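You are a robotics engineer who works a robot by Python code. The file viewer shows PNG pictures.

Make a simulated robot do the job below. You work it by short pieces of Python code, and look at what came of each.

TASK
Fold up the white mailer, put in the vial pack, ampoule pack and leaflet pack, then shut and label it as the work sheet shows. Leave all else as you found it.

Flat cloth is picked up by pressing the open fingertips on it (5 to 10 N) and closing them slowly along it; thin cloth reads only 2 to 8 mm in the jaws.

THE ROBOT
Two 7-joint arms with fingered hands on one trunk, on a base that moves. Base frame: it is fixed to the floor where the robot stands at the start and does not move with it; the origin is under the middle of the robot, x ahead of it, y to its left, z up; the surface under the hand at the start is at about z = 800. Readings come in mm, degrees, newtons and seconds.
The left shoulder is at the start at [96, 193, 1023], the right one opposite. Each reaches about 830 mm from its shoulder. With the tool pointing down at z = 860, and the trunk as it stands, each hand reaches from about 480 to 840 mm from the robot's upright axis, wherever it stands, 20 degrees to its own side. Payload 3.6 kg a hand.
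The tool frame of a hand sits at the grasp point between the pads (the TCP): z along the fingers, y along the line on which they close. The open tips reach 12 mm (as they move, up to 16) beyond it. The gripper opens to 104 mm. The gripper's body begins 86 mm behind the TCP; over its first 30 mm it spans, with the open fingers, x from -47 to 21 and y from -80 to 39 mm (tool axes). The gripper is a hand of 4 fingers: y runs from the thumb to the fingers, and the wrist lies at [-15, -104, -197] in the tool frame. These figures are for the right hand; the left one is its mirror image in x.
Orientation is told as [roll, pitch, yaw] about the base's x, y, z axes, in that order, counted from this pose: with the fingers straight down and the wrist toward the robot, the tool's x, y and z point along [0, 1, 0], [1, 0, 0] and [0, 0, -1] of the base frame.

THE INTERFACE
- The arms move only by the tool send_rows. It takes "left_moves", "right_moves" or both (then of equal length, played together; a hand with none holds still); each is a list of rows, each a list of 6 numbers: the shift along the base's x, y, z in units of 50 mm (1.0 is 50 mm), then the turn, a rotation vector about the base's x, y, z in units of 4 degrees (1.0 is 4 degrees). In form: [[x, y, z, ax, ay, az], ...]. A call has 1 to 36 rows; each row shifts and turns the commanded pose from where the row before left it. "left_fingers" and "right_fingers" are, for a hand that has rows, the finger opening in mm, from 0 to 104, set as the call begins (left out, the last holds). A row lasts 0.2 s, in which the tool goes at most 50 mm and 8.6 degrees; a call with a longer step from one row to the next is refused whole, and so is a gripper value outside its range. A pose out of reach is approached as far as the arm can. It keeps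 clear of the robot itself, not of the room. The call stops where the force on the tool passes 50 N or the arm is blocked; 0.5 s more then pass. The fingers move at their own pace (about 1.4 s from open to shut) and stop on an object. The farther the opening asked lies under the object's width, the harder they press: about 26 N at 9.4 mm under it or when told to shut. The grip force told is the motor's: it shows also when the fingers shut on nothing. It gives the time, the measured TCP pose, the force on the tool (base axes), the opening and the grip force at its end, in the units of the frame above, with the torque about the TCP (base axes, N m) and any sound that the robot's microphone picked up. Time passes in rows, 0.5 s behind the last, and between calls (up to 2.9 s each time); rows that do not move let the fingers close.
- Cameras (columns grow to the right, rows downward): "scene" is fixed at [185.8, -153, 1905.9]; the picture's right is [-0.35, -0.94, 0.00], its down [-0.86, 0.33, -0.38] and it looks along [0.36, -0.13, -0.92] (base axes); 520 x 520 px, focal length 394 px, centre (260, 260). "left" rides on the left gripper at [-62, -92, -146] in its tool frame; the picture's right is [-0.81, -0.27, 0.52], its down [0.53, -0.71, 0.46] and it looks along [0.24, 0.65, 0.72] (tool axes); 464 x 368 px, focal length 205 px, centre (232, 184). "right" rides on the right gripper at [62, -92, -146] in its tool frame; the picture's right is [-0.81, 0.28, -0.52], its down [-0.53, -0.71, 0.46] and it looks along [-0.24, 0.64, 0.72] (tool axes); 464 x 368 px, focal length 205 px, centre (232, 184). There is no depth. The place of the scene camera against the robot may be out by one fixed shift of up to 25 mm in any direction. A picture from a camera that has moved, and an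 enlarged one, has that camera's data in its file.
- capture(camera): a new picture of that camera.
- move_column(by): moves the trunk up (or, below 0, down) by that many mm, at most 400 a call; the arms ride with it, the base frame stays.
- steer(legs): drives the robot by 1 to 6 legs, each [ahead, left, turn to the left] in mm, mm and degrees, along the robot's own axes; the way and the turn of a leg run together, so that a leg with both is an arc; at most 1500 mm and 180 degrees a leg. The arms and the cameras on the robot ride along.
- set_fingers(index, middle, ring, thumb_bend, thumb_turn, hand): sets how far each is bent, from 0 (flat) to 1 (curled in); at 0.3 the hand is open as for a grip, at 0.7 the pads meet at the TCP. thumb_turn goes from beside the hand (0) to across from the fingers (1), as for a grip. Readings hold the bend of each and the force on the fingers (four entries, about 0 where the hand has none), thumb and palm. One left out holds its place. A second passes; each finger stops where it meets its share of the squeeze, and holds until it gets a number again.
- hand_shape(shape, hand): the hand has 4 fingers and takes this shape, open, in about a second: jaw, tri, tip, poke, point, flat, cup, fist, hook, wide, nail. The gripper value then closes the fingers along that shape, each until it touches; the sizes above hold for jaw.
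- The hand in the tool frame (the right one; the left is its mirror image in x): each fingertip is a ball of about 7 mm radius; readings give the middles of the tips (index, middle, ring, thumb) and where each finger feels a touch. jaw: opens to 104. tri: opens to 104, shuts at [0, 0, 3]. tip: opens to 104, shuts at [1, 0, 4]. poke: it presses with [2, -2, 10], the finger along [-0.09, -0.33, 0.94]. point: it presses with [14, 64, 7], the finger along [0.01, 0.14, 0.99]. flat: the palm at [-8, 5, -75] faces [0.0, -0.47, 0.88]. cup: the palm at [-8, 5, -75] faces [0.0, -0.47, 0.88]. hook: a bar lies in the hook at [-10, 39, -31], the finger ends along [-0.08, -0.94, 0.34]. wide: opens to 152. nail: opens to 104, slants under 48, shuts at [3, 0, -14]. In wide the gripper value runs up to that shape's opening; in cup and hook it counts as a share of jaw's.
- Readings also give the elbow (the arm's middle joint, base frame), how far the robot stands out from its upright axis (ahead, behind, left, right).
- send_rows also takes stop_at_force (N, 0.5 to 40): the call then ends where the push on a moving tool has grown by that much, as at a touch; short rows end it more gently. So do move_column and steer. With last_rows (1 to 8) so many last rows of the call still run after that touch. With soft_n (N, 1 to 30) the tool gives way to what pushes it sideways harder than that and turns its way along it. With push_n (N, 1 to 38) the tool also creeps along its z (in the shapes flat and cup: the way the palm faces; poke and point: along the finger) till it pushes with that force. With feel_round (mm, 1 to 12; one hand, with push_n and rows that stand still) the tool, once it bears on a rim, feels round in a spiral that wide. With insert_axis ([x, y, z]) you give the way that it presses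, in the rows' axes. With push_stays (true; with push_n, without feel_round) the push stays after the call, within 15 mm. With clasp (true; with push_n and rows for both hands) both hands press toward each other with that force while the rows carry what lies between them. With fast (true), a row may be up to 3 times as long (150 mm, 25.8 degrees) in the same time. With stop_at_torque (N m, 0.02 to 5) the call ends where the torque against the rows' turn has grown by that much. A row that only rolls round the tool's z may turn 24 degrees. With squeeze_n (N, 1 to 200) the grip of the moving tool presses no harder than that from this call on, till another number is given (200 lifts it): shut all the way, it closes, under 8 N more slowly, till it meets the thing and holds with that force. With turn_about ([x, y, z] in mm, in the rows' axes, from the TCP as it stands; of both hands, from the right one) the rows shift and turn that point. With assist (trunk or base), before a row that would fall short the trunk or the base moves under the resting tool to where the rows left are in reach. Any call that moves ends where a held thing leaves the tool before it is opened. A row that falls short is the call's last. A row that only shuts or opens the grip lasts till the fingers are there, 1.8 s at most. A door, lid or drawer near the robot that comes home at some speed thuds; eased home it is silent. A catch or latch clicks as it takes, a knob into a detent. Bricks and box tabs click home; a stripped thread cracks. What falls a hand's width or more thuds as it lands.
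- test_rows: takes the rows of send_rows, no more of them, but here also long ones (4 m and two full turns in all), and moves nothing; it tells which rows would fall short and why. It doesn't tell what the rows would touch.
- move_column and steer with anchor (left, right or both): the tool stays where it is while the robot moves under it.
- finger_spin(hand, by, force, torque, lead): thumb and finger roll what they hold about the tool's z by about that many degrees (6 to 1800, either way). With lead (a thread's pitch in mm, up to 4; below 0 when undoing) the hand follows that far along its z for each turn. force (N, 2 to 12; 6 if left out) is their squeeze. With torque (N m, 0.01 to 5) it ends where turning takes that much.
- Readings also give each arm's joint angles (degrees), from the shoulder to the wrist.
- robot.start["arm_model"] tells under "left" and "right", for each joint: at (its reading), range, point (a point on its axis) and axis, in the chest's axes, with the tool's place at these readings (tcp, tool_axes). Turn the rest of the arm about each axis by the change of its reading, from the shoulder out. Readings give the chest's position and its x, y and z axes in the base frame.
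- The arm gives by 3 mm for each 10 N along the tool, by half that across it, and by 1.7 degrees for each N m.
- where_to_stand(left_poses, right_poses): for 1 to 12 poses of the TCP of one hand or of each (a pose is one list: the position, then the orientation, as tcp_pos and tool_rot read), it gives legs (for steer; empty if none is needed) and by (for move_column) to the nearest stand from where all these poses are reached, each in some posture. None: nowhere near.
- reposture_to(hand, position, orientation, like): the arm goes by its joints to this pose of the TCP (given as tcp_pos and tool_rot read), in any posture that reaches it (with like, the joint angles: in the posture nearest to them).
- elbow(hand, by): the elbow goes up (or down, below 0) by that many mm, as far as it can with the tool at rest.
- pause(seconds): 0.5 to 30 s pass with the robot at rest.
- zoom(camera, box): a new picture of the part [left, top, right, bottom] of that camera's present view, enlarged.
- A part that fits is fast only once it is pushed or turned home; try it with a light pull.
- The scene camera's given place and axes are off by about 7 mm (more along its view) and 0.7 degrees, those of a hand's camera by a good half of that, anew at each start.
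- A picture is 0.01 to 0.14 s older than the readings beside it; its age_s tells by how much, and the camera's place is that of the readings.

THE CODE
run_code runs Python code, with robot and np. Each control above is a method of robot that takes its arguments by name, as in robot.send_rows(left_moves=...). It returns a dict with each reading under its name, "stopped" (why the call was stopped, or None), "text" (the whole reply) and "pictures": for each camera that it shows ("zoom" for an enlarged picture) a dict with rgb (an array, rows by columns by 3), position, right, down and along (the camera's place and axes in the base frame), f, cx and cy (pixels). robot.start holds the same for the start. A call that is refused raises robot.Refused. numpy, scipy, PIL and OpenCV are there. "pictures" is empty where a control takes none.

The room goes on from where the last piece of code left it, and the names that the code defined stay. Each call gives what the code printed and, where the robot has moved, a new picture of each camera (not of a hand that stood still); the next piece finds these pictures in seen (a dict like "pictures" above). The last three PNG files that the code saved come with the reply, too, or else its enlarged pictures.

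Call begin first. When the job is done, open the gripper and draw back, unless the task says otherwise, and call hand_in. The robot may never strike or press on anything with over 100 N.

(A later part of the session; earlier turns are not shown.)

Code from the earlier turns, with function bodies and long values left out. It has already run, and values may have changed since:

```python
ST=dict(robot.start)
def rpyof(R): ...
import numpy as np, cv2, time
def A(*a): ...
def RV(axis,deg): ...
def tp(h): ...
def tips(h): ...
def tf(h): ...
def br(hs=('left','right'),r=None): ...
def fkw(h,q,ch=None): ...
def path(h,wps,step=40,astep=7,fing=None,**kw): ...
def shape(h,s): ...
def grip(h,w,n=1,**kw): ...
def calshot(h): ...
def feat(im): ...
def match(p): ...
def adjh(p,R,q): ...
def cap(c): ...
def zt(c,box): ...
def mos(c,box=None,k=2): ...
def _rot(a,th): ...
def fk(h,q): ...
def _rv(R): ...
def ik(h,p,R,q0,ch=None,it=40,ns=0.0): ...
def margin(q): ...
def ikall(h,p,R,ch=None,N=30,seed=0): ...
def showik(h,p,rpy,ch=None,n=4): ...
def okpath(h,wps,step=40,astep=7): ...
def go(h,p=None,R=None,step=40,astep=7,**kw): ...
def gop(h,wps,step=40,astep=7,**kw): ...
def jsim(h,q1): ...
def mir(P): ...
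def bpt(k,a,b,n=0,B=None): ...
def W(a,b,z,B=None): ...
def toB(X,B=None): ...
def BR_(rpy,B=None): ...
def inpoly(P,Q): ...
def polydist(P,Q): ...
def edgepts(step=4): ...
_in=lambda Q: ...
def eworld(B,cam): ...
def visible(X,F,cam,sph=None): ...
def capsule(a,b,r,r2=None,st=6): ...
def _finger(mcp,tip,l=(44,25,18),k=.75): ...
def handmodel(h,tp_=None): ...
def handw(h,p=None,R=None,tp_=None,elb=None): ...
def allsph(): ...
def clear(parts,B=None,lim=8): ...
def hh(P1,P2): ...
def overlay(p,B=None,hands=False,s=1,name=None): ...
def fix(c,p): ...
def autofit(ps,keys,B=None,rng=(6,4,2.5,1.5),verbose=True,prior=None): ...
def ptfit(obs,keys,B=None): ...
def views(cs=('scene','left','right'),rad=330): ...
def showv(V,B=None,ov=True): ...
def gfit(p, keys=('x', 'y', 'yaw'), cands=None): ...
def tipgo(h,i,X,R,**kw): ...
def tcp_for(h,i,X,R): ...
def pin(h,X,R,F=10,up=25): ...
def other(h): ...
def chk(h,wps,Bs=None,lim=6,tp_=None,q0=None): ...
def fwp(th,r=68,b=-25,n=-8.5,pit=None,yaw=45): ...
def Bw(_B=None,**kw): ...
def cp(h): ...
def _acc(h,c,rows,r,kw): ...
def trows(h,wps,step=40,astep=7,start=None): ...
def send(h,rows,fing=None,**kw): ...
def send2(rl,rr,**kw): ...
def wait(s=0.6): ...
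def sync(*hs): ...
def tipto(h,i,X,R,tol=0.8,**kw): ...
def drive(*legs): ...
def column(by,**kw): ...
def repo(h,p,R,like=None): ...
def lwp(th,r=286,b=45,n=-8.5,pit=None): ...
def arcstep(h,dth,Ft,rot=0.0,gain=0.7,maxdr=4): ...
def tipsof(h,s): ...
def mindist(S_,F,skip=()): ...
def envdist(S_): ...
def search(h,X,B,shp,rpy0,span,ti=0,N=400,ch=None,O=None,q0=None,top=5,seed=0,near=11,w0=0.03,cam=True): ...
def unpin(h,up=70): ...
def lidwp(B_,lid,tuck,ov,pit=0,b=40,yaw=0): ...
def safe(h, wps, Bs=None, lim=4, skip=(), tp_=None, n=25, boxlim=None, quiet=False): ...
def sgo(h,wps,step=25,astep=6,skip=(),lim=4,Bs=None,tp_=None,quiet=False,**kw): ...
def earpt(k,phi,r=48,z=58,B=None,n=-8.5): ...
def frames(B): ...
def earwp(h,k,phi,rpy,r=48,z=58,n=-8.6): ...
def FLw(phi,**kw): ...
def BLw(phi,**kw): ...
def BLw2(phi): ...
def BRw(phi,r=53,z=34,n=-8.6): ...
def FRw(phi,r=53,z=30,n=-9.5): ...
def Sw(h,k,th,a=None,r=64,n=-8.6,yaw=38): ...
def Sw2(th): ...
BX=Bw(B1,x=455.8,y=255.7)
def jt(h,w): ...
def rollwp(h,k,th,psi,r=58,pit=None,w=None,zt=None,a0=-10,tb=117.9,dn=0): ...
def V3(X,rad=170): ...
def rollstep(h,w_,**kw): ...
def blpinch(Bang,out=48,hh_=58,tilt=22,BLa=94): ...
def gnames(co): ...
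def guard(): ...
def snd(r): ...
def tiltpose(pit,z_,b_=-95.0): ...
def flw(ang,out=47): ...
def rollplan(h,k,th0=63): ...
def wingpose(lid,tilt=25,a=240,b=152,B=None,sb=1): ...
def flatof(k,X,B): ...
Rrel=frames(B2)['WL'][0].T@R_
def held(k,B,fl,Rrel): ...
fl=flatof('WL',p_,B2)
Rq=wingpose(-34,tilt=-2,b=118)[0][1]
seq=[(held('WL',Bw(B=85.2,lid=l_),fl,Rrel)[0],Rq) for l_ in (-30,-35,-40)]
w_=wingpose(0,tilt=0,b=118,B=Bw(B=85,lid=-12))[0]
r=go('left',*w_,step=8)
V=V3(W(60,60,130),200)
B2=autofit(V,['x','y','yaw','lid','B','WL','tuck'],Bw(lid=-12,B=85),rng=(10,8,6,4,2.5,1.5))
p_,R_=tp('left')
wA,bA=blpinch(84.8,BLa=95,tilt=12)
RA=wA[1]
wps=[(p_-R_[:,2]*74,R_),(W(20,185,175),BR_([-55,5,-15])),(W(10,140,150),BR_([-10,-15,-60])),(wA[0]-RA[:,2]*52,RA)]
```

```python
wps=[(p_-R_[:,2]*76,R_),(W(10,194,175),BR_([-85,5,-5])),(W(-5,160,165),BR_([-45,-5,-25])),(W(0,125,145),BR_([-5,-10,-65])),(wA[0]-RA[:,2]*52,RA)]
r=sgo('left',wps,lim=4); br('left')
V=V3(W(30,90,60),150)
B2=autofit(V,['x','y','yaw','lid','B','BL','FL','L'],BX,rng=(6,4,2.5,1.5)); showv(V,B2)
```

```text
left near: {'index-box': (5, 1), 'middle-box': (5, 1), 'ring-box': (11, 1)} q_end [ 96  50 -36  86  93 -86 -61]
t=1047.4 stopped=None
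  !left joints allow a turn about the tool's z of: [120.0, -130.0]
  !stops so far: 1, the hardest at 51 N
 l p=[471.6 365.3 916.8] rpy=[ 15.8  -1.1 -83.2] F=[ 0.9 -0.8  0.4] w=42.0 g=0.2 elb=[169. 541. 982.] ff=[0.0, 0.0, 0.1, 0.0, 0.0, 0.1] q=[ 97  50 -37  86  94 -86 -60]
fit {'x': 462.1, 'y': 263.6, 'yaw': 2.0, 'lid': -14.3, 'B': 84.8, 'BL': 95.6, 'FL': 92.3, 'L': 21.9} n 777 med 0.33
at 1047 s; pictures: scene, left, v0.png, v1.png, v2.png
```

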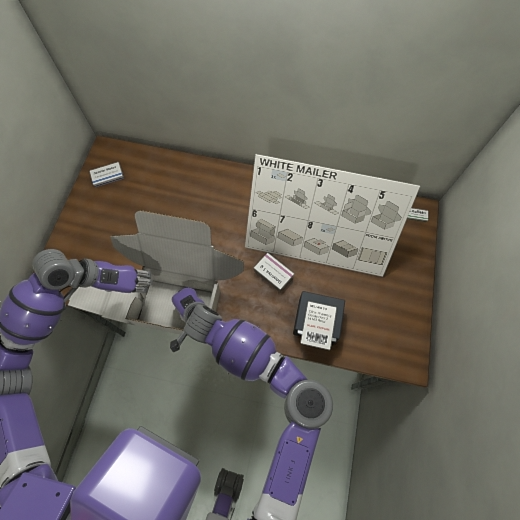

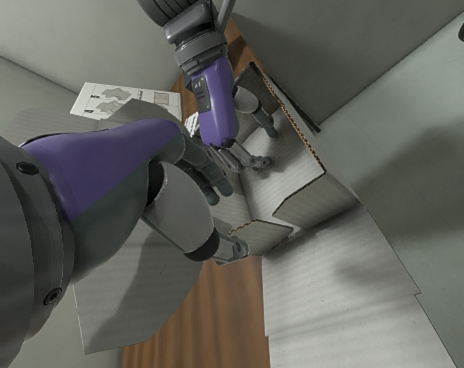

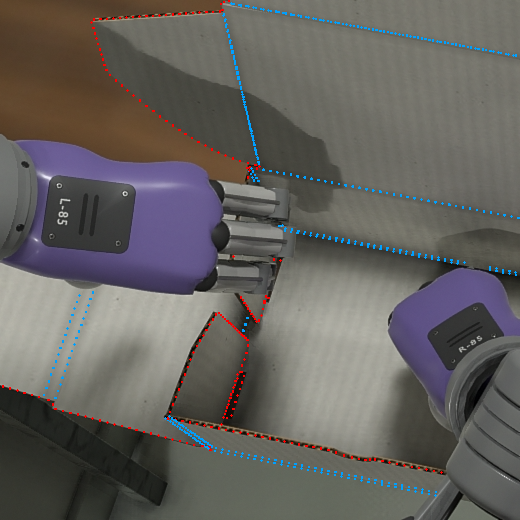

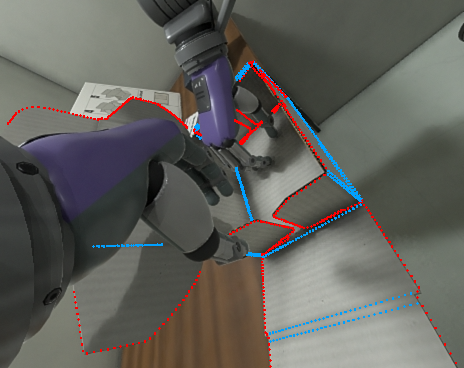

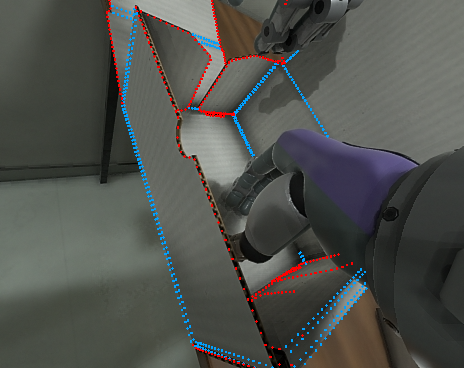

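```python
BX.update({k:B2[k] for k in ['x','y','yaw','lid','B','BL','FL','L']})
wA,bA=blpinch(84.8,BLa=95,tilt=4,out=44)
r=go('left',*wA,step=10,stop_at_force=5); print(r['stopped'],toB(tips('left')))
r=grip('left',0,2,squeeze_n=18)
for Bang in (87.5,90,92):
    w_,b_=blpinch(Bang,BLa=93,tilt=4,out=44)
    r=path('left',[w_],step=2,astep=1.5); print(Bang,tf('left'),tf('right'))
V=V3(W(30,60,60),170)
B2=autofit(V,['x','y','yaw','lid','B','BL','FL'],Bw(B=89),rng=(8,6,4,2.5,1.5))
```

```text
None [[ 27.7  71.6  59.8]
 [ 43.7  73.6  61.4]
 [ 60.7  74.1  67.4]
 [ 27.8 131.6  61.1]]
87.5 [ 2.  -3.  -0.3] [-1.3 -0.5 19.3]
90 [ 1.2 -3.4  1.6] [-0.6 -0.4 19.3]
92 [ 2.  -2.7  0.1] [-0.6 -1.1 20.6]
fit {'x': 462.0, 'y': 263.3, 'yaw': 2.1, 'lid': -14.4, 'B': 90.2, 'BL': 93.3, 'FL': 91.9} n 758 med 0.39
at 1055 s; pictures: scene, left, 1743_zoom.png
```

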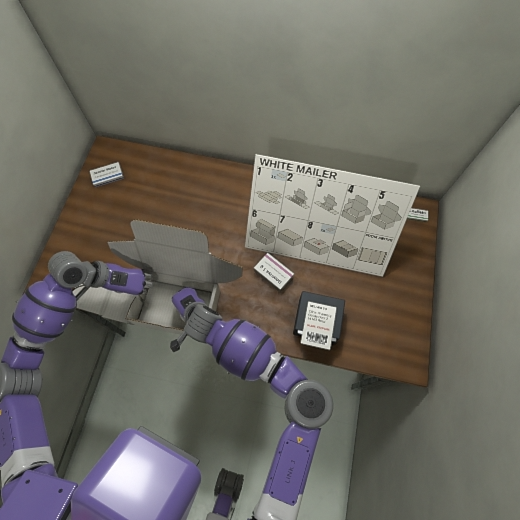

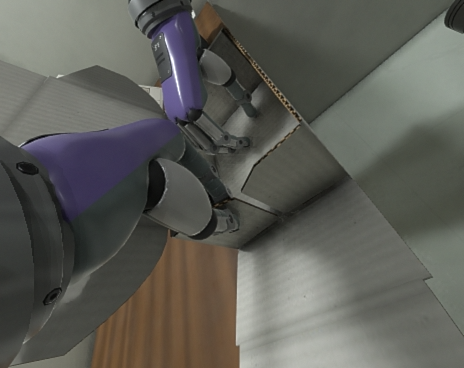

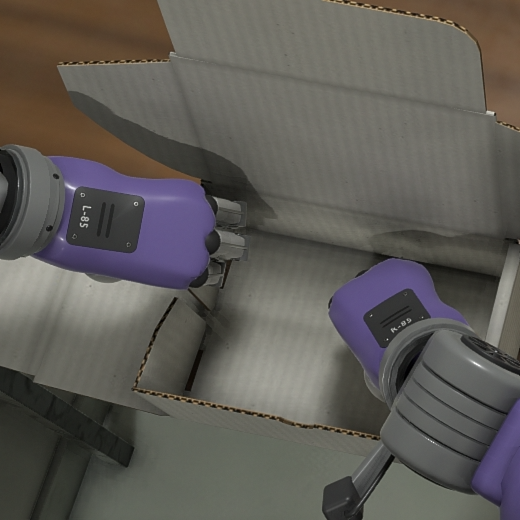

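```python
BX.update({k:B2[k] for k in ['x','y','yaw','lid','B','BL','FL']})
grip('left',34,2,squeeze_n=200); sync('left'); p_,R_=tp('left')
r=go('left',p_+A(0,0,55),R_,step=15)
r=sgo('left',[(W(-70,120,160),BR_([0,-25,-60]))],lim=3)
shape('left','point')
SL=[Sw('left','L',12,a=-64,n=-12)]+[Sw('left','L',th,a=np.interp(th,[0,10,22,60],[-65,-65,-62,-45])) for th in (20,28,38,50,62,74,82,87,90)]
pre=(SL[0][0][0]+A(-45,10,0),SL[0][0][1]); hi=(pre[0]+A(-25,0,120),pre[1])
r=sgo('left',[hi,pre],lim=3)
V=V3(W(0,130,50),170)
B2=autofit(V,['x','y','yaw','L','FL','BL','B','lid'],BX,rng=(6,4,2.5,1.5))
```

```text
left near: {} q_end [ 67  73 -14 106 118 -61 -39]
left near: {} q_end [ 23  13  39  87 125 -71 -99]
fit {'x': 461.5, 'y': 263.2, 'yaw': 1.8, 'L': 21.6, 'FL': 92.1, 'BL': 90.7, 'B': 91.1, 'lid': -15.6} n 779 med 0.24
at 1066 s; pictures: scene, left, 1757_zoom.png
```

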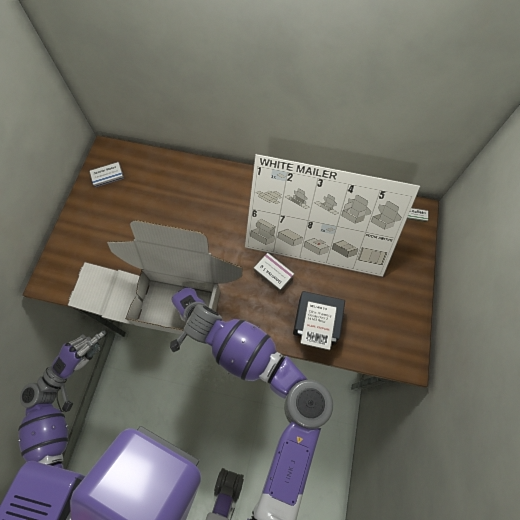

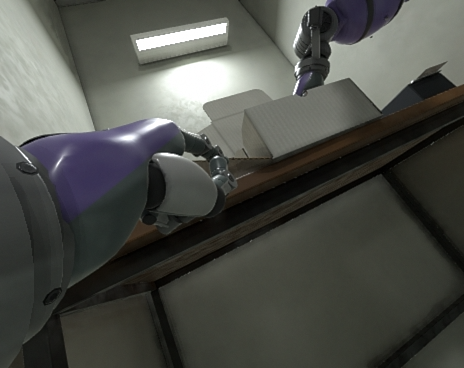

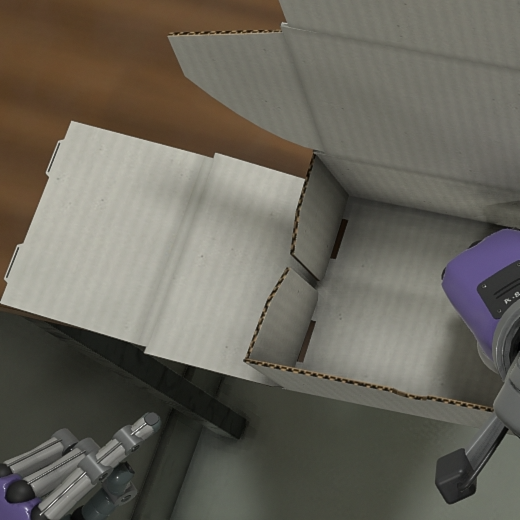

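```python
BX.update({k:B2[k] for k in ['x','y','yaw','lid','B','BL','FL','L']})
r=go('left',*SL[0][0],step=8,stop_at_force=4); print(r['stopped'],toB(tips('left'))[0])
for i in (3,6,9):
    r=gop('left',[s[0] for s in SL[i-2:i+1]],step=6,astep=3,stop_at_force=7)
    print(SL[i][1]['L'],tf('left'),ST['left_finger forces'],r['stopped'],'R',tf('right'))
    if r['stopped']: break
V=V3(W(0,110,80),170)
B2=autofit(V,['x','y','yaw','L','Ls','FL','BL'],Bw(L=88),rng=(10,8,6,4,2.5,1.5))
showv(V,B2)
```

```text
None [-64.8 173.9  -0.6]
38 [-0.7  0.1 -1.2] [1.0, 0.0, 0.0, 0.0, 0.1, 0.0] None R [-0.  -0.1 19.6]
74 [-0.4  1.1 -0.5] [1.7, 0.1, 0.0, 0.0, 0.1, 0.0] None R [-0.6 -0.7 20.6]
90 [-0.1  1.5  0.4] [1.3, 0.1, 0.0, 0.0, 0.1, 0.1] None R [-0.5 -0.5 20.4]
fit {'x': 462.4, 'y': 263.2, 'yaw': 2.2, 'L': 90.6, 'Ls': -2.4, 'FL': 91.9, 'BL': 90.7} n 757 med 0.3
at 1074 s; pictures: scene, left, v0.png, v1.png, v2.png
```

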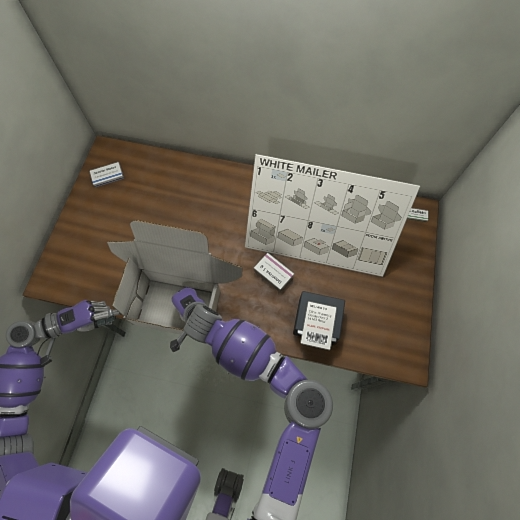

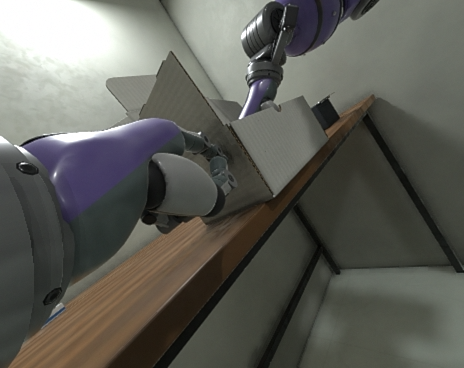

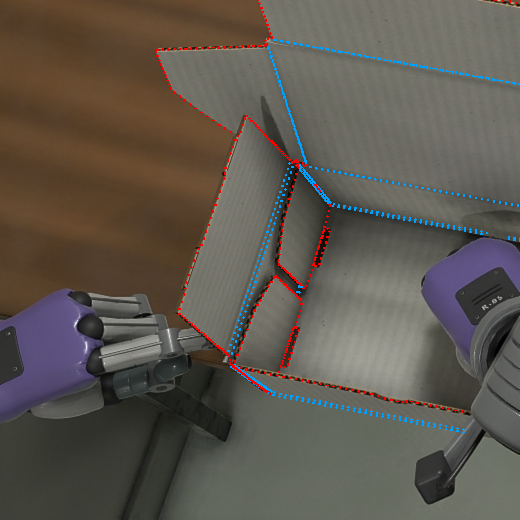

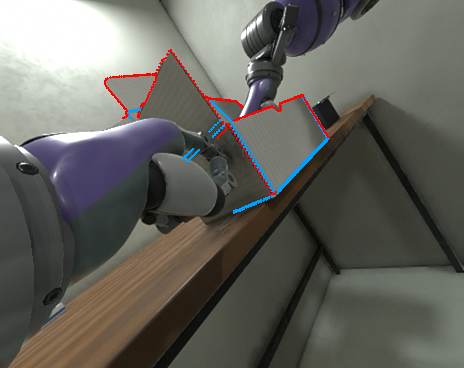

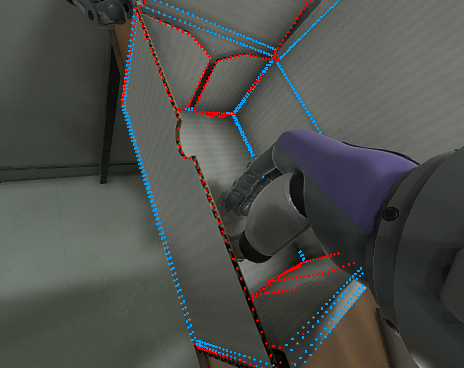

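```python
r=gop('left',[SL[7][0],SL[6][0],SL[5][0],SL[4][0]],step=10)
p_,R_=cp('left'); r=go('left',p_+A(-70,25,0),R_,step=20); r=go('left',p_+A(-110,25,90),R_,step=25); br('left')
V=V3(W(0,110,80),170)
B2=autofit(V,['x','y','yaw','L','Ls','FL','BL','B'],Bw(L=63),rng=(10,8,6,4,2.5,1.5)); BX.update({k:B2[k] for k in ['x','y','yaw','L','B','BL','FL']})
_b=dict(BX)
for x_,y_,yaw_ in ((490,195,8),(490,170,8),(490,170,3)):
    BX.update(x=x_,y=y_,yaw=yaw_); P_=rollplan('left','L'); print('---',y_,yaw_)
    q=np.array([80,40,-15,70,120,-85,-70.])
    for i in (0,1,3,7,10,14):
        w_=P_[i]; q,e=ik('left',w_[0][0],w_[0][1],q,ns=6); pts=fkw('left',q)[2]
        print(i,'err%.0f'%e,q.round().astype(int),pts[3].round(),pts[5].round())
BX.update(_b)
```

```text
t=1078.3 stopped=None
  !left joints allow a turn about the tool's z of: [140.0, -80.0]
  !stops so far: 1, the hardest at 51 N
 l p=[281.9 477.1 879. ] rpy=[ -0.1 -59.2 -42.3] F=[-0.1  0.1  0.8] w=96.1 g=0.0 elb=[-122.  506.  831.] ff=[0.1, 0.0, 0.0, 0.0, 0.1, 0.1] q=[  8  34  46 108 134 -65 -75]
fit {'x': 461.5, 'y': 263.4, 'yaw': 1.8, 'L': 53.8, 'Ls': -524.8, 'FL': 92.4, 'BL': 91.1, 'B': 91.3} n 710 med 0.28
--- 195 8
0 err0 [  85   43  -14   48  125 -101  -81] [167. 520. 931.] [434. 630. 955.]
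1 err0 [ 83  42 -13  55 125 -97 -77] [165. 517. 923.] [438. 605. 967.]
3 err0 [ 81  39 -14  65 123 -89 -72] [168. 503. 908.] [445. 549. 976.]
7 err0 [ 78  34 -15  68 120 -84 -73] [170. 482. 887.] [452. 499. 947.]
10 err0 [ 89  38 -31  76 103 -84 -58] [192. 494. 932.] [ 460.  442. 1029.]
14 err0 [100  36 -47  78  87 -91 -48] [220. 479. 968.] [ 471.  368. 1059.]
--- 170 8
0 err0 [ 81  42 -13  56 125 -97 -78] [161. 517. 917.] [434. 605. 955.]
1 err0 [ 80  41 -13  61 124 -93 -75] [161. 512. 912.] [438. 580. 967.]
3 err0 [ 79  37 -14  69 122 -86 -70] [168. 496. 899.] [445. 524. 976.]
7 err0 [ 77  32 -16  72 118 -81 -71] [171. 473. 880.] [452. 474. 947.]
10 err0 [ 89  36 -32  78 101 -82 -55] [197. 484. 928.] [ 460.  417. 1029.]
14 err0 [101  33 -48  78  86 -90 -45] [227. 467. 967.] [ 471.  343. 1059.]
--- 170 3
0 err0 [  96   37  -20   33  121 -108  -87] [207. 492. 959.] [472. 608. 955.]
1 err0 [  92   37  -19   44  123 -102  -82] [199. 493. 944.] [473. 583. 967.]
3 err0 [ 87  35 -19  57 123 -93 -75] [195. 483. 923.] [476. 527. 976.]
7 err0 [ 83  31 -20  61 120 -87 -76] [194. 463. 900.] [479. 477. 947.]
10 err0 [ 93  34 -35  71 104 -86 -62] [211. 474. 941.] [ 482.  419. 1029.]
14 err0 [103  32 -50  73  89 -91 -52] [234. 459. 976.] [ 486.  344. 1059.]
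at 1078 s; pictures: scene, left, 1781_zoom.png
```

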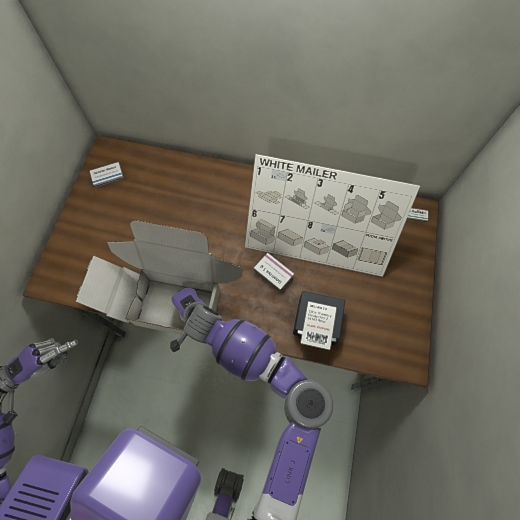

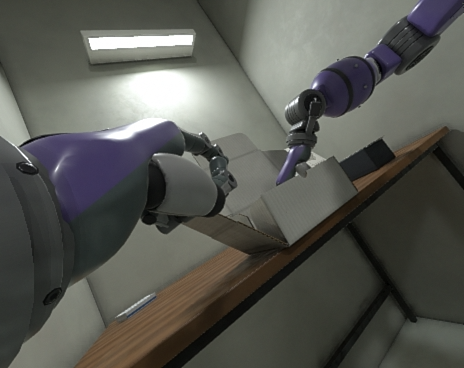

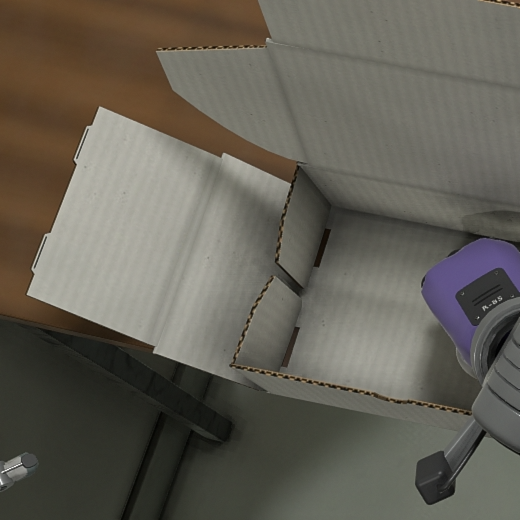

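```python
B2=autofit(V,['x','y','yaw','L'],Bw(L=56,Ls=0,Li=0),rng=(10,8,6,4,2.5,1.5)); BX.update({k:B2[k] for k in ['x','y','yaw','L']})
unpin('right',100)
Rr=BR_([0,0,90])
r=sgo('right',[(W(-10,-70,120),BR_([0,0,70])),(W(-8,-105.8,112),Rr)],lim=3)
grip('right',40,1)
r=go('right',W(-8,-105.8,50),Rr,step=12,stop_at_force=5); print(r['stopped'])
r=grip('right',0,2,squeeze_n=14); br('right'); sync('right')
```

```text
fit {'x': 461.5, 'y': 263.4, 'yaw': 1.8, 'L': 52.0} n 787 med 0.24
right near: {} q_end [121  19 -73  71 105 -76 -41]
None
t=1088.6 stopped=None
  !right joints allow a turn about the tool's z of: [190.0, -50.0]
  !stops so far: 1, the hardest at 51 N
 r p=[457.6 157.3 851.4] rpy=[-0.3 -0.2 91.7] F=[0.4 0.1 0.6] w=4.2 g=13.8 elb=[ 270. -151. 1010.] ff=[7.8, 3.6, 2.2, 0.1, 13.1, 0.0] q=[115  20 -74  72 102 -71 -44]
at 1089 s; pictures: scene, right
```

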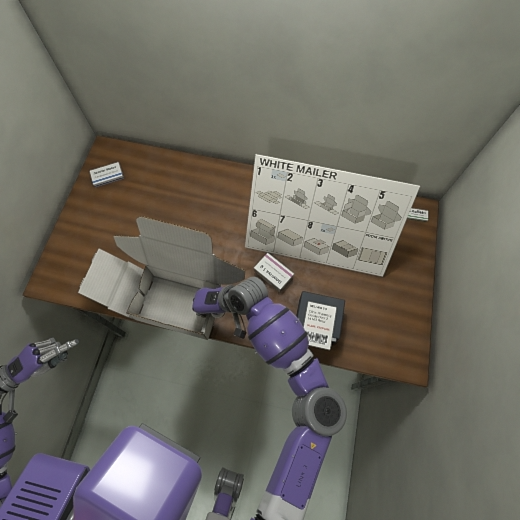

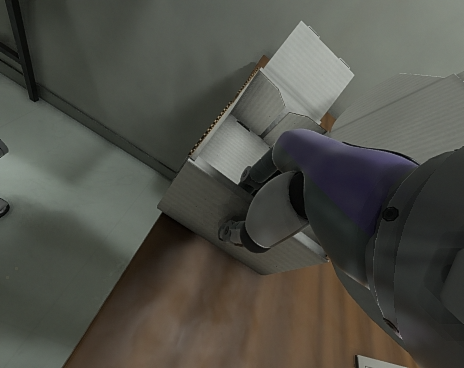

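```python
V=V3(W(0,0,60),260)
B2=autofit(V,['x','y','yaw'],Bw(yaw=-4,x=470),rng=(14,10,8,6,4,2.5,1.5))
B2=autofit(V,['x','y','yaw','z','roll','pitch','L','B','lid','F','R'],B2,rng=(6,4,2.5,1.5)); showv(V,B2)
```

```text
fit {'x': 468.8, 'y': 261.5, 'yaw': -2.3} n 960 med 0.33
fit {'x': 468.5, 'y': 261.0, 'yaw': -2.3, 'z': 802.5, 'roll': -0.2, 'pitch': 0.2, 'L': 51.0, 'B': 90.9, 'lid': -14.8, 'F': 88.6, 'R': 91.0} n 981 med 0.27
at 1089 s; pictures: v0.png, v1.png, v2.png
```

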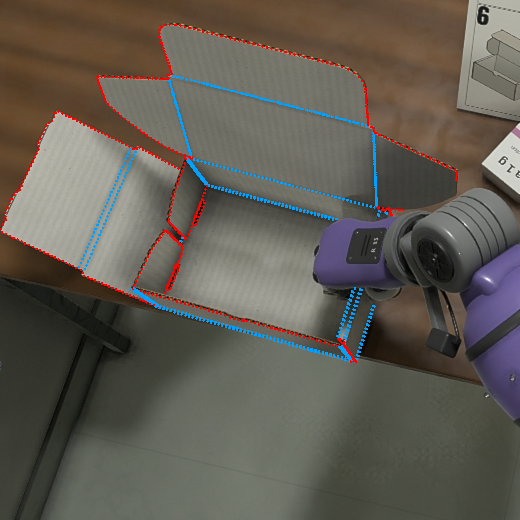

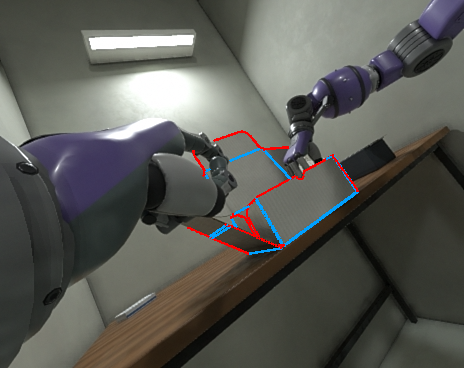

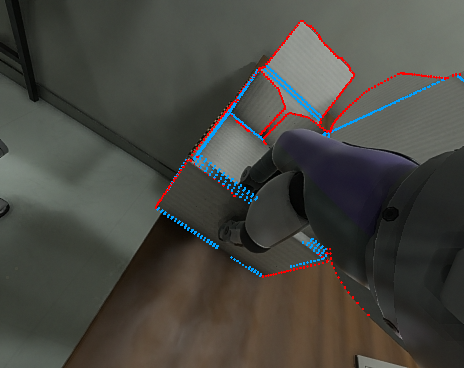

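```python
BX.update({k:B2[k] for k in ['x','y','yaw','L','B','lid']})
p_,R_=tp('right'); flb=flatof('base',p_,BX); Rb=frames(BX)['base'][0].T@R_
Bt=Bw(x=488,y=170,yaw=6); tgt=held('base',Bt,flb,Rb); print(tgt[0],rpyof(tgt[1])); chk('right',[tgt],[Bt],lim=10)
r=go('right',*tgt,step=8,astep=1.5,stop_at_force=8); br('right'); print(r['stopped'])
grip('right',36,2,squeeze_n=200); sync('right'); p_,R_=tp('right'); go('right',p_+A(0,0,65),R_,step=15)
V=V3(W(20,-90,60),280)
B2=autofit(V,['x','y','yaw'],Bt,rng=(14,10,8,6,4,2.5,1.5))
B2=autofit(V,['x','y','yaw','L','B','lid','FL','BL'],B2,rng=(6,4,2.5,1.5)); showv(V,B2)
```

```text
[492.2  65.9 851.3] [-0.3 -0.2 99.9]
0 err0 [116  23 -71  58 108 -83 -67] elb [ 267. -165. 1016.] {'index-FR': -0.6, 'index-BR': 9.9, 'index-R': 4.0, 'index-Ri': -2.9, 'middle-FR': 2.7, 'middle-BR': -5.4, 'middle-R': 4.4, 'middle-Ri': -2.5, 'ring-BR': -3.7, 'ring-R': 4.7, 'ring-Ri': -2.2, 'thumb-FR': 2.7, 'thumb-R': -2.0, 'thumb-Ri': 4.9} (377, 'index', 'index')
t=1093.7 stopped=None
  !right joints allow a turn about the tool's z of: [210.0, -30.0]
  !stops so far: 1, the hardest at 51 N
 r p=[491.1  67.3 852. ] rpy=[ -0.3  -0.2 100.1] F=[-0.2 -0.6 -0.4] w=4.1 g=13.5 elb=[ 267. -165. 1016.] ff=[9.0, 3.0, 2.0, 0.0, 14.2, 0.0] q=[115  23 -70  58 108 -83 -67]
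None
fit {'x': 490.2, 'y': 172.0, 'yaw': 4.3} n 861 med 0.45
fit {'x': 489.7, 'y': 171.8, 'yaw': 4.1, 'L': 48.5, 'B': 90.6, 'lid': -14.8, 'FL': 91.9, 'BL': 90.9} n 898 med 0.27
at 1098 s; pictures: scene, right, v0.png, v1.png, v2.png
```

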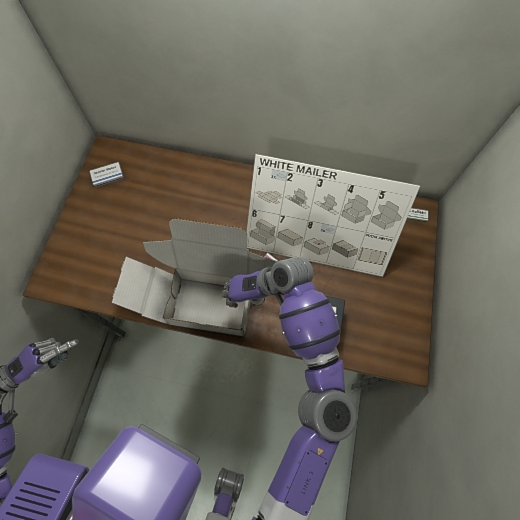

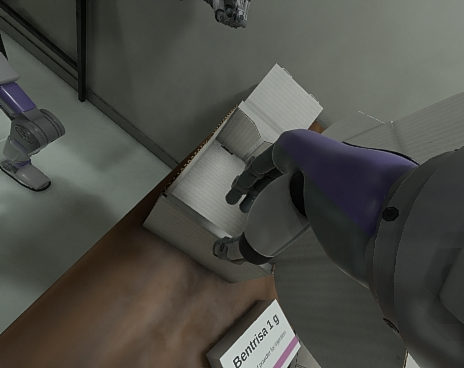

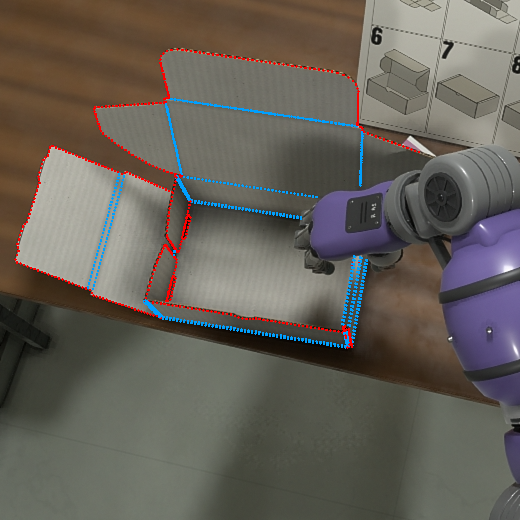

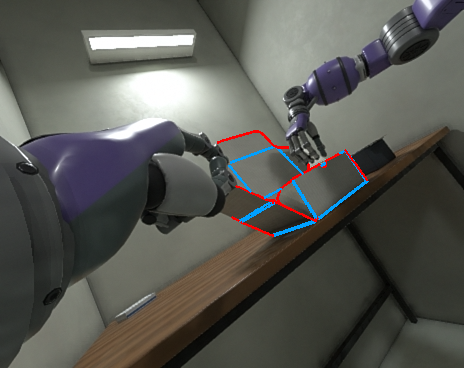

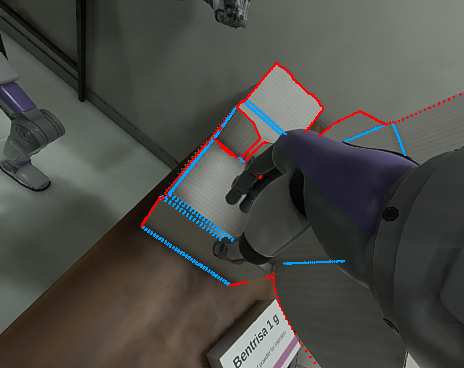

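```python
BX.update({k:B2[k] for k in ['x','y','yaw','L','B','lid','FL','BL']})
grip('right',30,1); Rp=BR_([0,2,45])
r=sgo('right',[(W(-10,-75,122),BR_([0,0,70])),(W(-8,-44,112),Rp),(W(-8,-42,45),Rp)],lim=3)
pin('right',W(-8,-42,0),Rp,F=20,up=20)
def rollplan2(h,k):
    S=[(38,0,-56,70),(48,0,-56,70),(58,0,-52,78),(66,1,-48,85),(74,4,-48,85),(82,8,-48,85),(90,12,-48,85),(90,25,-48,85),(90,40,-48,85),(90,55,-48,85),(90,66,-48,85)]
    P_=[rollwp(h,k,th,psi,pit=pit,w=w) for th,psi,pit,w in S]
    P_+=[rollwp(h,k,90,psi,zt=z_) for psi,z_ in ((76,62),(88,62),(100,60),(112,58),(124,56),(136,54),(148,52))]
    P_+=[rollwp(h,k,90,psi,r=54,pit=pit,w=w) for psi,w,pit in((158,30,1),(165,24,2),(171,18,2),(176,13,2),(180,9,1))]
    return P_
PL=rollplan2('left','L')
q=np.array([80,40,-15,70,120,-85,-70.]); O_=handw('right')
for i,w_ in enumerate(PL):
    q,e=ik('left',w_[0][0],w_[0][1],q,ns=6); pts=fkw('left',q)[2]; H_=handw('left',w_[0][0],w_[0][1],jt('left',w_[2]),pts[3])
    print(i,toB(w_[0][0]),round(w_[2]),round(w_[3]),'err%.0f'%e,q.round().astype(int),pts[5].round(),{k:v for k,v in clear(H_,w_[1],6).items() if k not in('index-Li','middle-Li','ring-Li')},hh(H_,O_)[0])
```

```text
right near: {} q_end [118  27 -82  87  77 -60  12]
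t=1106.3 stopped=None
  !right joints allow a turn about the tool's z of: [140.0, -70.0]
  !stops so far: 1, the hardest at 51 N
 r p=[484.7 131.2 814.9] rpy=[ 0.1  0.7 49.2] F=[ 1.3 -0.3 18.3] w=32.3 g=0.0 elb=[ 260. -192. 1014.] ff=[13.7, 4.9, 0.0, 0.0, 0.0, 0.0] q=[117  28 -86  87  76 -54  12]
[[  2.5 -21.6   9.5]
 [ 14.8 -33.3  10.9]
 [ 27.6 -44.8  12.4]
 [-24.6 -55.8  11. ]]
0 [-10.3 261.7  55.3] 70 -56 err44 [ 109   30  -48    2  140 -115 -111] [474. 613. 917.] {} 227
1 [-10.3 244.7  75.9] 70 -56 err3 [ 104   34  -39    7  137 -115 -102] [458. 636. 903.] {} 213
2 [-10.1 228.9  92. ] 78 -52 err41 [ 111   32  -74    2  164 -115 -103] [472. 623. 930.] {} 195
3 [ -9.9 214.2 103.4] 85 -48 err30 [ 113   30  -78    2  164 -115 -102] [486. 608. 954.] {} 179
4 [ -9.9 191.3 113. ] 85 -48 err393 [ 134  -23 -147    2  160 -115  -82] [ 516.   76. 1136.] {} 103
5 [ -9.9 166.1 118.8] 85 -48 err377 [ 135  -23 -147    2  164 -115  -81] [ 515.   76. 1143.] {} 104
6 [ -9.9 140.3 120.1] 85 -48 err361 [ 135  -23 -147    2  164 -115  -80] [ 514.   76. 1148.] {} 105
7 [ -9.9 126.1 117.6] 85 -48 err354 [ 135  -23 -147    2  164 -115  -79] [ 514.   76. 1148.] {} 104
8 [ -9.9 110.9 110.8] 85 -48 err346 [ 135  -23 -147    2  164 -115  -79] [ 515.   76. 1144.] {} 87
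9 [ -9.9  97.9 100.3] 85 -48 err340 [ 134  -23 -147    2  164 -115  -79] [ 516.   76. 1135.] {} 71
10 [-9.9 90.3 90.7] 85 -48 err337 [ 133  -23 -147    2  164 -115  -80] [ 517.   76. 1127.] {'thumb-L': 3.3} 59
11 [-10.3  85.7  92.4] 72 -37 err305 [ 134  -23 -147    2  164 -115  -78] [ 517.   76. 1130.] {'thumb-FL': 4.0, 'thumb-L': -1.5} 50
12 [-10.3  83.1  86.2] 68 -28 err282 [ 133  -23 -147    2  163 -115  -77] [ 517.   76. 1125.] {'thumb-FL': 3.9, 'thumb-L': -1.6} 42
13 [-10.4  82.   78.6] 64 -20 err263 [ 132  -23 -147    2  160 -115  -76] [ 518.   76. 1119.] {'thumb-FL': 4.4, 'thumb-L': -1.1} 38
14 [-10.5  82.4  71. ] 60 -13 err244 [ 132  -23 -147    2  156 -115  -75] [ 519.   76. 1112.] {'thumb-FL': 5.2, 'thumb-L': -0.3} 34
15 [-10.6  84.   64.1] 54 -6 err229 [ 131  -23 -147    2  153 -115  -74] [ 520.   76. 1105.] {'thumb-FL': 5.8, 'thumb-L': 0.3} 33
16 [-10.2  86.   57.9] 47 1 err213 [ 130  -23 -147    2  149 -115  -73] [ 520.   76. 1096.] {'thumb-FL': 4.5, 'thumb-L': -1.0} 32
17 [-9.9 88.9 52.2] 39 9 err197 [ 129  -23 -147    2  145 -115  -72] [ 521.   76. 1087.] {'thumb-FL': 3.2, 'thumb-L': -2.3, 'thumb-Ls': 5.6} 30
18 [-9.3 96.  46.1] 30 1 err222 [ 129  -23 -147    2  148 -115  -74] [ 521.   76. 1085.] {'thumb-L': 0.5} 44
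19 [-9.1 99.4 43.1] 24 2 err222 [ 128  -23 -147    2  147 -115  -74] [ 521.   76. 1081.] {'thumb-L': 1.0} 48
20 [ -9.5 101.5  41.2] 18 2 err223 [ 128  -23 -147    2  146 -115  -74] [ 521.   76. 1079.] {'thumb-FL': 4.1, 'thumb-L': -1.4} 52
21 [ -9.9 103.4  40. ] 13 2 err224 [ 128  -23 -147    2  146 -115  -74] [ 521.   76. 1077.] {'index-FL': 3.6, 'thumb-FL': 2.2, 'thumb-L': -3.3} 55
22 [ -9.9 103.8  38.6] 9 1 err227 [ 128  -23 -147    2  147 -115  -74] [ 521.   76. 1076.] {'index-FL': 0.8, 'middle-FL': 3.1, 'middle-BL': 3.0, 'ring-BL': 4.0, 'thumb-FL': -0.0, 'thumb-L': -5.5, 'thumb-Li': 1.4} 59
at 1106 s; pictures: scene, right
```

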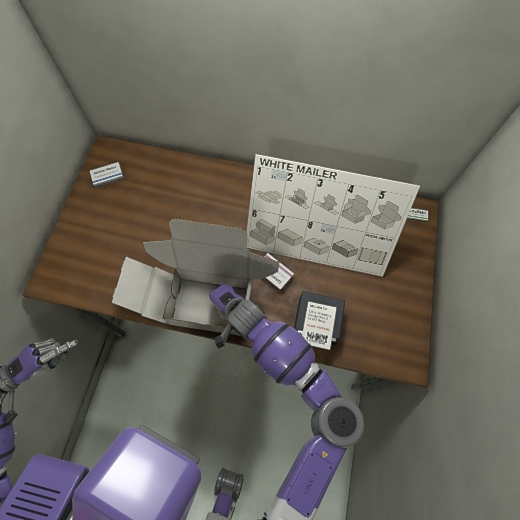

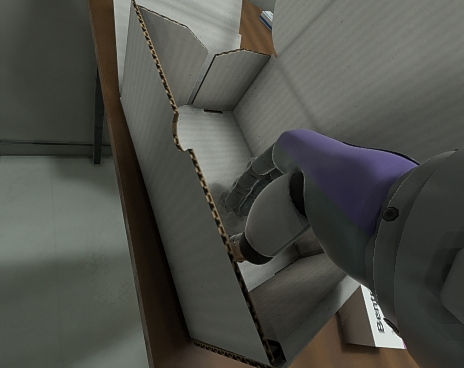

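```python
def turned(w_,dy,h='left'):
    (p,R),B,w,pit=w_; t=jt(h,w); X=p+R@t[0]; R2=RV(A(0,0,1),dy)@R
    return (X-R2@t[0],R2),B,w,pit
PL=rollplan2('left','L')
for i,dy in enumerate((30,28,22,15,9,4)): PL[i]=turned(PL[i],dy)
O_=handw('right')
q=np.array([60,40,0,80,125,-85,-70.])
for i,w_ in enumerate(PL):
    q,e=ik('left',w_[0][0],w_[0][1],q,ns=6); pts=fkw('left',q)[2]; H_=handw('left',w_[0][0],w_[0][1],jt('left',w_[2]),pts[3])
    print(i,toB(w_[0][0]),round(w_[2]),round(w_[3]),'err%.0f'%e,q.round().astype(int),pts[3].round(),pts[5].round(),{k:v for k,v in clear(H_,w_[1],6).items() if i<4 or k not in('index-Li','middle-Li','ring-Li')},hh(H_,O_)[0])
```

```text
0 [-24.  261.3  55.3] 70 -56 err0 [ 52  39  12  77 122 -74 -77] [ 68. 518. 837.] [335. 623. 881.] {'index-Li': -8.5, 'middle-Li': -2.7, 'ring-Li': 2.6} 229
1 [-23.1 244.5  75.9] 70 -56 err0 [ 54  39  11  79 121 -74 -73] [ 77. 516. 839.] [344. 610. 901.] {'index-Li': -6.8, 'middle-Li': 1.7} 215
2 [-22.  228.8  92. ] 78 -52 err0 [ 61  40   6  77 119 -79 -69] [101. 520. 857.] [368. 602. 933.] {'index-Li': -3.5, 'middle-Li': 3.9} 197
3 [-19.3 214.4 103.4] 85 -48 err0 [ 70  41   0  72 118 -85 -68] [130. 519. 879.] [398. 594. 960.] {'index-Li': -0.5, 'middle-Li': 4.1} 180
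4 [-15.6 191.8 113. ] 85 -48 err0 [ 76  38  -5  68 118 -90 -69] [156. 507. 891.] [426. 576. 969.] {} 162
5 [-12.4 166.4 118.8] 85 -48 err0 [ 81  35  -8  64 118 -93 -70] [176. 493. 900.] [450. 553. 975.] {} 140
6 [ -9.9 140.3 120.1] 85 -48 err0 [ 85  33 -12  61 118 -94 -71] [193. 479. 906.] [469. 528. 976.] {} 117
7 [ -9.9 126.1 117.6] 85 -48 err0 [ 84  32 -12  63 118 -92 -71] [192. 475. 902.] [470. 514. 974.] {} 104
8 [ -9.9 110.9 110.8] 85 -48 err0 [ 83  31 -13  64 117 -90 -71] [192. 469. 896.] [471. 499. 967.] {} 87
9 [ -9.9  97.9 100.3] 85 -48 err0 [ 82  30 -14  65 116 -89 -72] [191. 464. 889.] [472. 486. 956.] {} 71
10 [-9.9 90.3 90.7] 85 -48 err0 [ 81  29 -14  65 116 -88 -72] [190. 460. 885.] [473. 478. 947.] {'thumb-L': 3.3} 59
11 [-10.3  85.7  92.4] 72 -37 err0 [ 85  31 -20  69 110 -87 -66] [198. 469. 903.] [474. 459. 990.] {'thumb-FL': 4.0, 'thumb-L': -1.5} 50
12 [-10.3  83.1  86.2] 68 -28 err0 [ 89  32 -26  72 105 -87 -62] [204. 472. 917.] [ 475.  439. 1013.] {'thumb-FL': 3.9, 'thumb-L': -1.6} 42
13 [-10.4  82.   78.6] 64 -20 err0 [ 92  33 -31  73 101 -87 -59] [210. 474. 929.] [ 476.  420. 1029.] {'thumb-FL': 4.4, 'thumb-L': -1.1} 38
14 [-10.5  82.4  71. ] 60 -13 err0 [ 95  33 -36  74  97 -88 -56] [217. 473. 941.] [ 478.  399. 1042.] {'thumb-FL': 5.2, 'thumb-L': -0.3} 34
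15 [-10.6  84.   64.1] 54 -6 err0 [ 98  33 -41  75  94 -89 -54] [223. 471. 953.] [ 479.  379. 1052.] {'thumb-FL': 5.8, 'thumb-L': 0.3} 33
16 [-10.2  86.   57.9] 47 1 err0 [102  33 -47  75  90 -90 -51] [230. 467. 966.] [ 481.  357. 1059.] {'thumb-FL': 4.5, 'thumb-L': -1.0} 32
17 [-9.9 88.9 52.2] 39 9 err0 [105  32 -52  75  87 -92 -49] [238. 460. 978.] [ 483.  333. 1065.] {'thumb-FL': 3.2, 'thumb-L': -2.3, 'thumb-Ls': 5.6} 30
18 [-9.3 96.  46.1] 30 1 err0 [102  35 -50  74  93 -88 -53] [225. 477. 967.] [ 481.  369. 1047.] {'thumb-L': 0.5} 44
19 [-9.1 99.4 43.1] 24 2 err0 [102  35 -51  74  93 -87 -53] [225. 479. 970.] [ 481.  369. 1046.] {'thumb-L': 1.0} 48
20 [ -9.5 101.5  41.2] 18 2 err0 [103  36 -52  75  94 -87 -54] [223. 481. 971.] [ 481.  371. 1044.] {'thumb-FL': 4.1, 'thumb-L': -1.4} 52
21 [ -9.9 103.4  40. ] 13 2 err0 [103  37 -53  75  95 -86 -54] [222. 484. 973.] [ 480.  373. 1043.] {'index-FL': 3.6, 'thumb-FL': 2.2, 'thumb-L': -3.3} 55
22 [ -9.9 103.8  38.6] 9 1 err0 [103  37 -54  75  96 -85 -55] [221. 486. 972.] [ 480.  377. 1039.] {'index-FL': 0.8, 'middle-FL': 3.1, 'middle-BL': 3.0, 'ring-BL': 4.0, 'thumb-FL': -0.0, 'thumb-L': -5.5, 'thumb-Li': 1.4} 59
at 1106 s; pictures: none, as the robot has not moved
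```

```python
for i,(psi,z_) in enumerate(((76,52),(88,50),(100,50),(112,50),(124,50),(136,48),(148,44))): PL[11+i]=rollwp('left','L',90,psi,zt=z_)
print([(round(w[2]),round(w[3])) for w in PL])
shape('left','jaw'); grip('left',70,2)
p0,Rq=PL[0][0]
r=sgo('left',[(p0+A(-130,5,25),Rq),(p0+A(0,0,5),Rq)],lim=5,step=20); br('left')
V=V3(W(0,150,80),200)
B2=autofit(V,['x','y','yaw','L'],BX,rng=(8,6,4,2.5,1.5)); showv(V,B2)
```

```text
[(70, -56), (70, -56), (78, -52), (85, -48), (85, -48), (85, -48), (85, -48), (85, -48), (85, -48), (85, -48), (85, -48), (78, -42), (74, -35), (69, -27), (62, -19), (55, -11), (47, -4), (39, 0), (30, 1), (24, 2), (18, 2), (13, 2), (9, 1)]
left near: {} q_end [ 53  39  13  77 121 -74 -76]
t=1111.3 stopped=None
  !left joints allow a turn about the tool's z of: [110.0, -60.0]
  !stops so far: 1, the hardest at 51 N
 l p=[447.7 433.3 862.9] rpy=[ -0.2 -56.1 -55.4] F=[-1.6  0.8  0.1] w=69.8 g=0.0 elb=[ 62. 533. 854.] ff=[0.0, 0.0, 0.0, 0.0, 0.0, 0.0] q=[ 52  44   8  76 128 -70 -79]
fit {'x': 489.8, 'y': 172.2, 'yaw': 4.1, 'L': 48.8} n 877 med 0.25
at 1111 s; pictures: scene, right, left, v0.png, v1.png, v2.png
```

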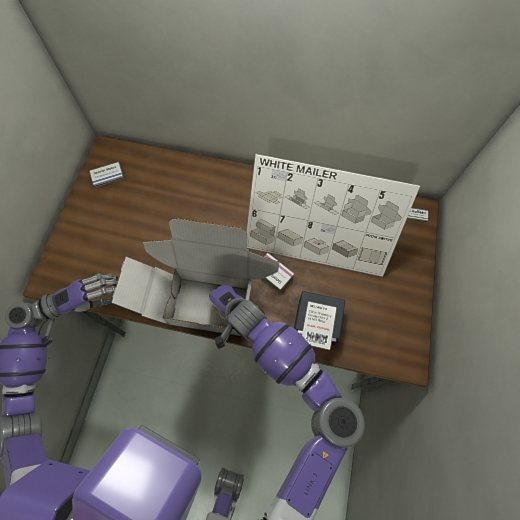

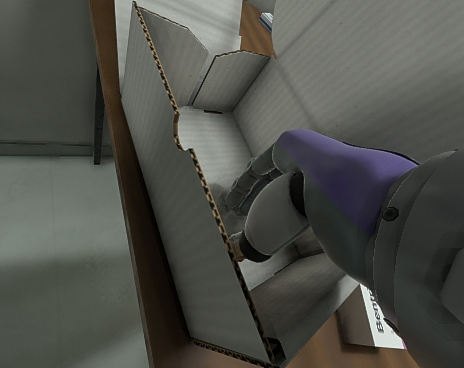

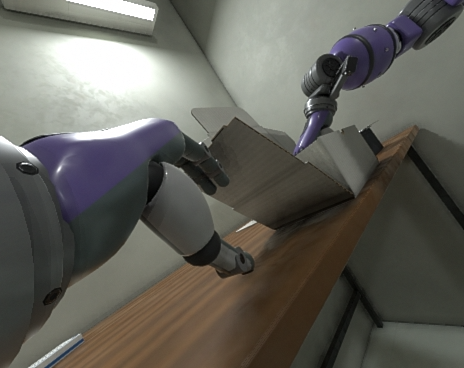

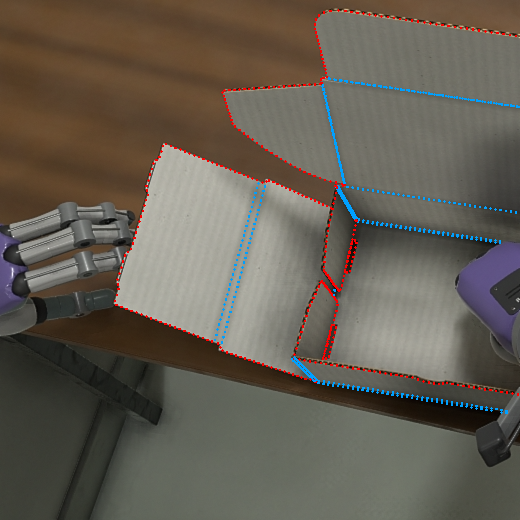

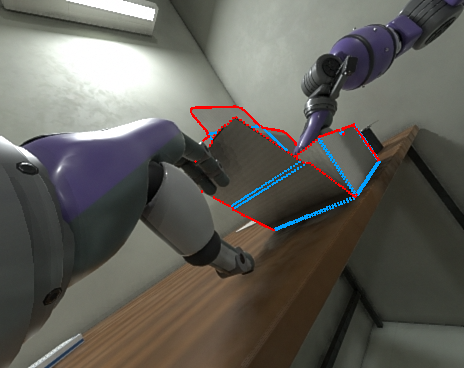

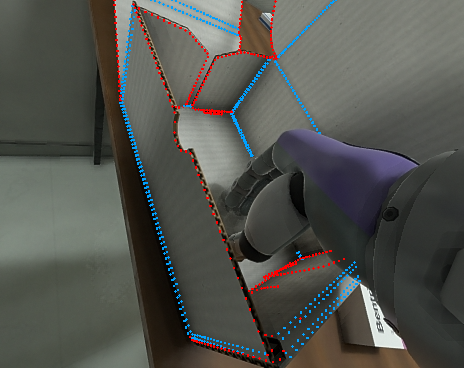

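```python
for i in range(1,10):
    assert okpath('left',[PL[i][0]]) if False else True
    r=path('left',[PL[i][0]],step=5,astep=2.5,fing=float(PL[i][2]))
    print(i,tf('left'),ST['left_finger forces'],r['stopped'],np.linalg.norm(tp('left')[0]-PL[i][0][0]).round(1))
    if r['stopped'] or np.linalg.norm(tf('left'))>7: break
V=V3(W(0,90,90),170)
B2=autofit(V,['L','Ls','Li'],PL[i][1],rng=(12,8,6,4,2.5,1.5)); showv(V,B2)
```

```text
1 [0.4 0.1 0.1] [0.0, 0.0, 0.0, 0.0, 0.1, 0.0] None 3.7
2 [-1.   1.4  0.2] [0.0, 0.2, 0.0, 0.0, 0.0, 0.0] None 3.8
3 [ 0.1  1.1 -0.7] [0.2, 0.0, 0.0, 0.0, 0.0, 0.1] None 3.2
4 [ 0.7 -1.1 -0.9] [0.4, 0.0, 0.0, 0.0, 0.0, 0.1] None 2.2
5 [0.6 0.7 0. ] [0.3, 0.0, 0.0, 0.0, 0.0, 0.0] None 4.0
6 [0.2 0.2 0.2] [0.5, 0.1, 0.0, 0.0, 0.1, 0.0] None 4.0
7 [-0.6  1.4  0.5] [0.1, 1.0, 0.0, 0.1, 0.1, 0.0] None 3.3
8 [-0.5  1.7  0.3] [0.0, 1.8, 0.0, 0.1, 0.0, 0.0] None 4.8
9 [0.  1.4 2. ] [0.0, 1.8, 0.0, 0.1, 0.0, 0.0] None 4.0
fit {'L': 90.3, 'Ls': 27.4, 'Li': 25.5} n 581 med 0.38
at 1124 s; pictures: scene, right, left, v0.png, v1.png, v2.png
```

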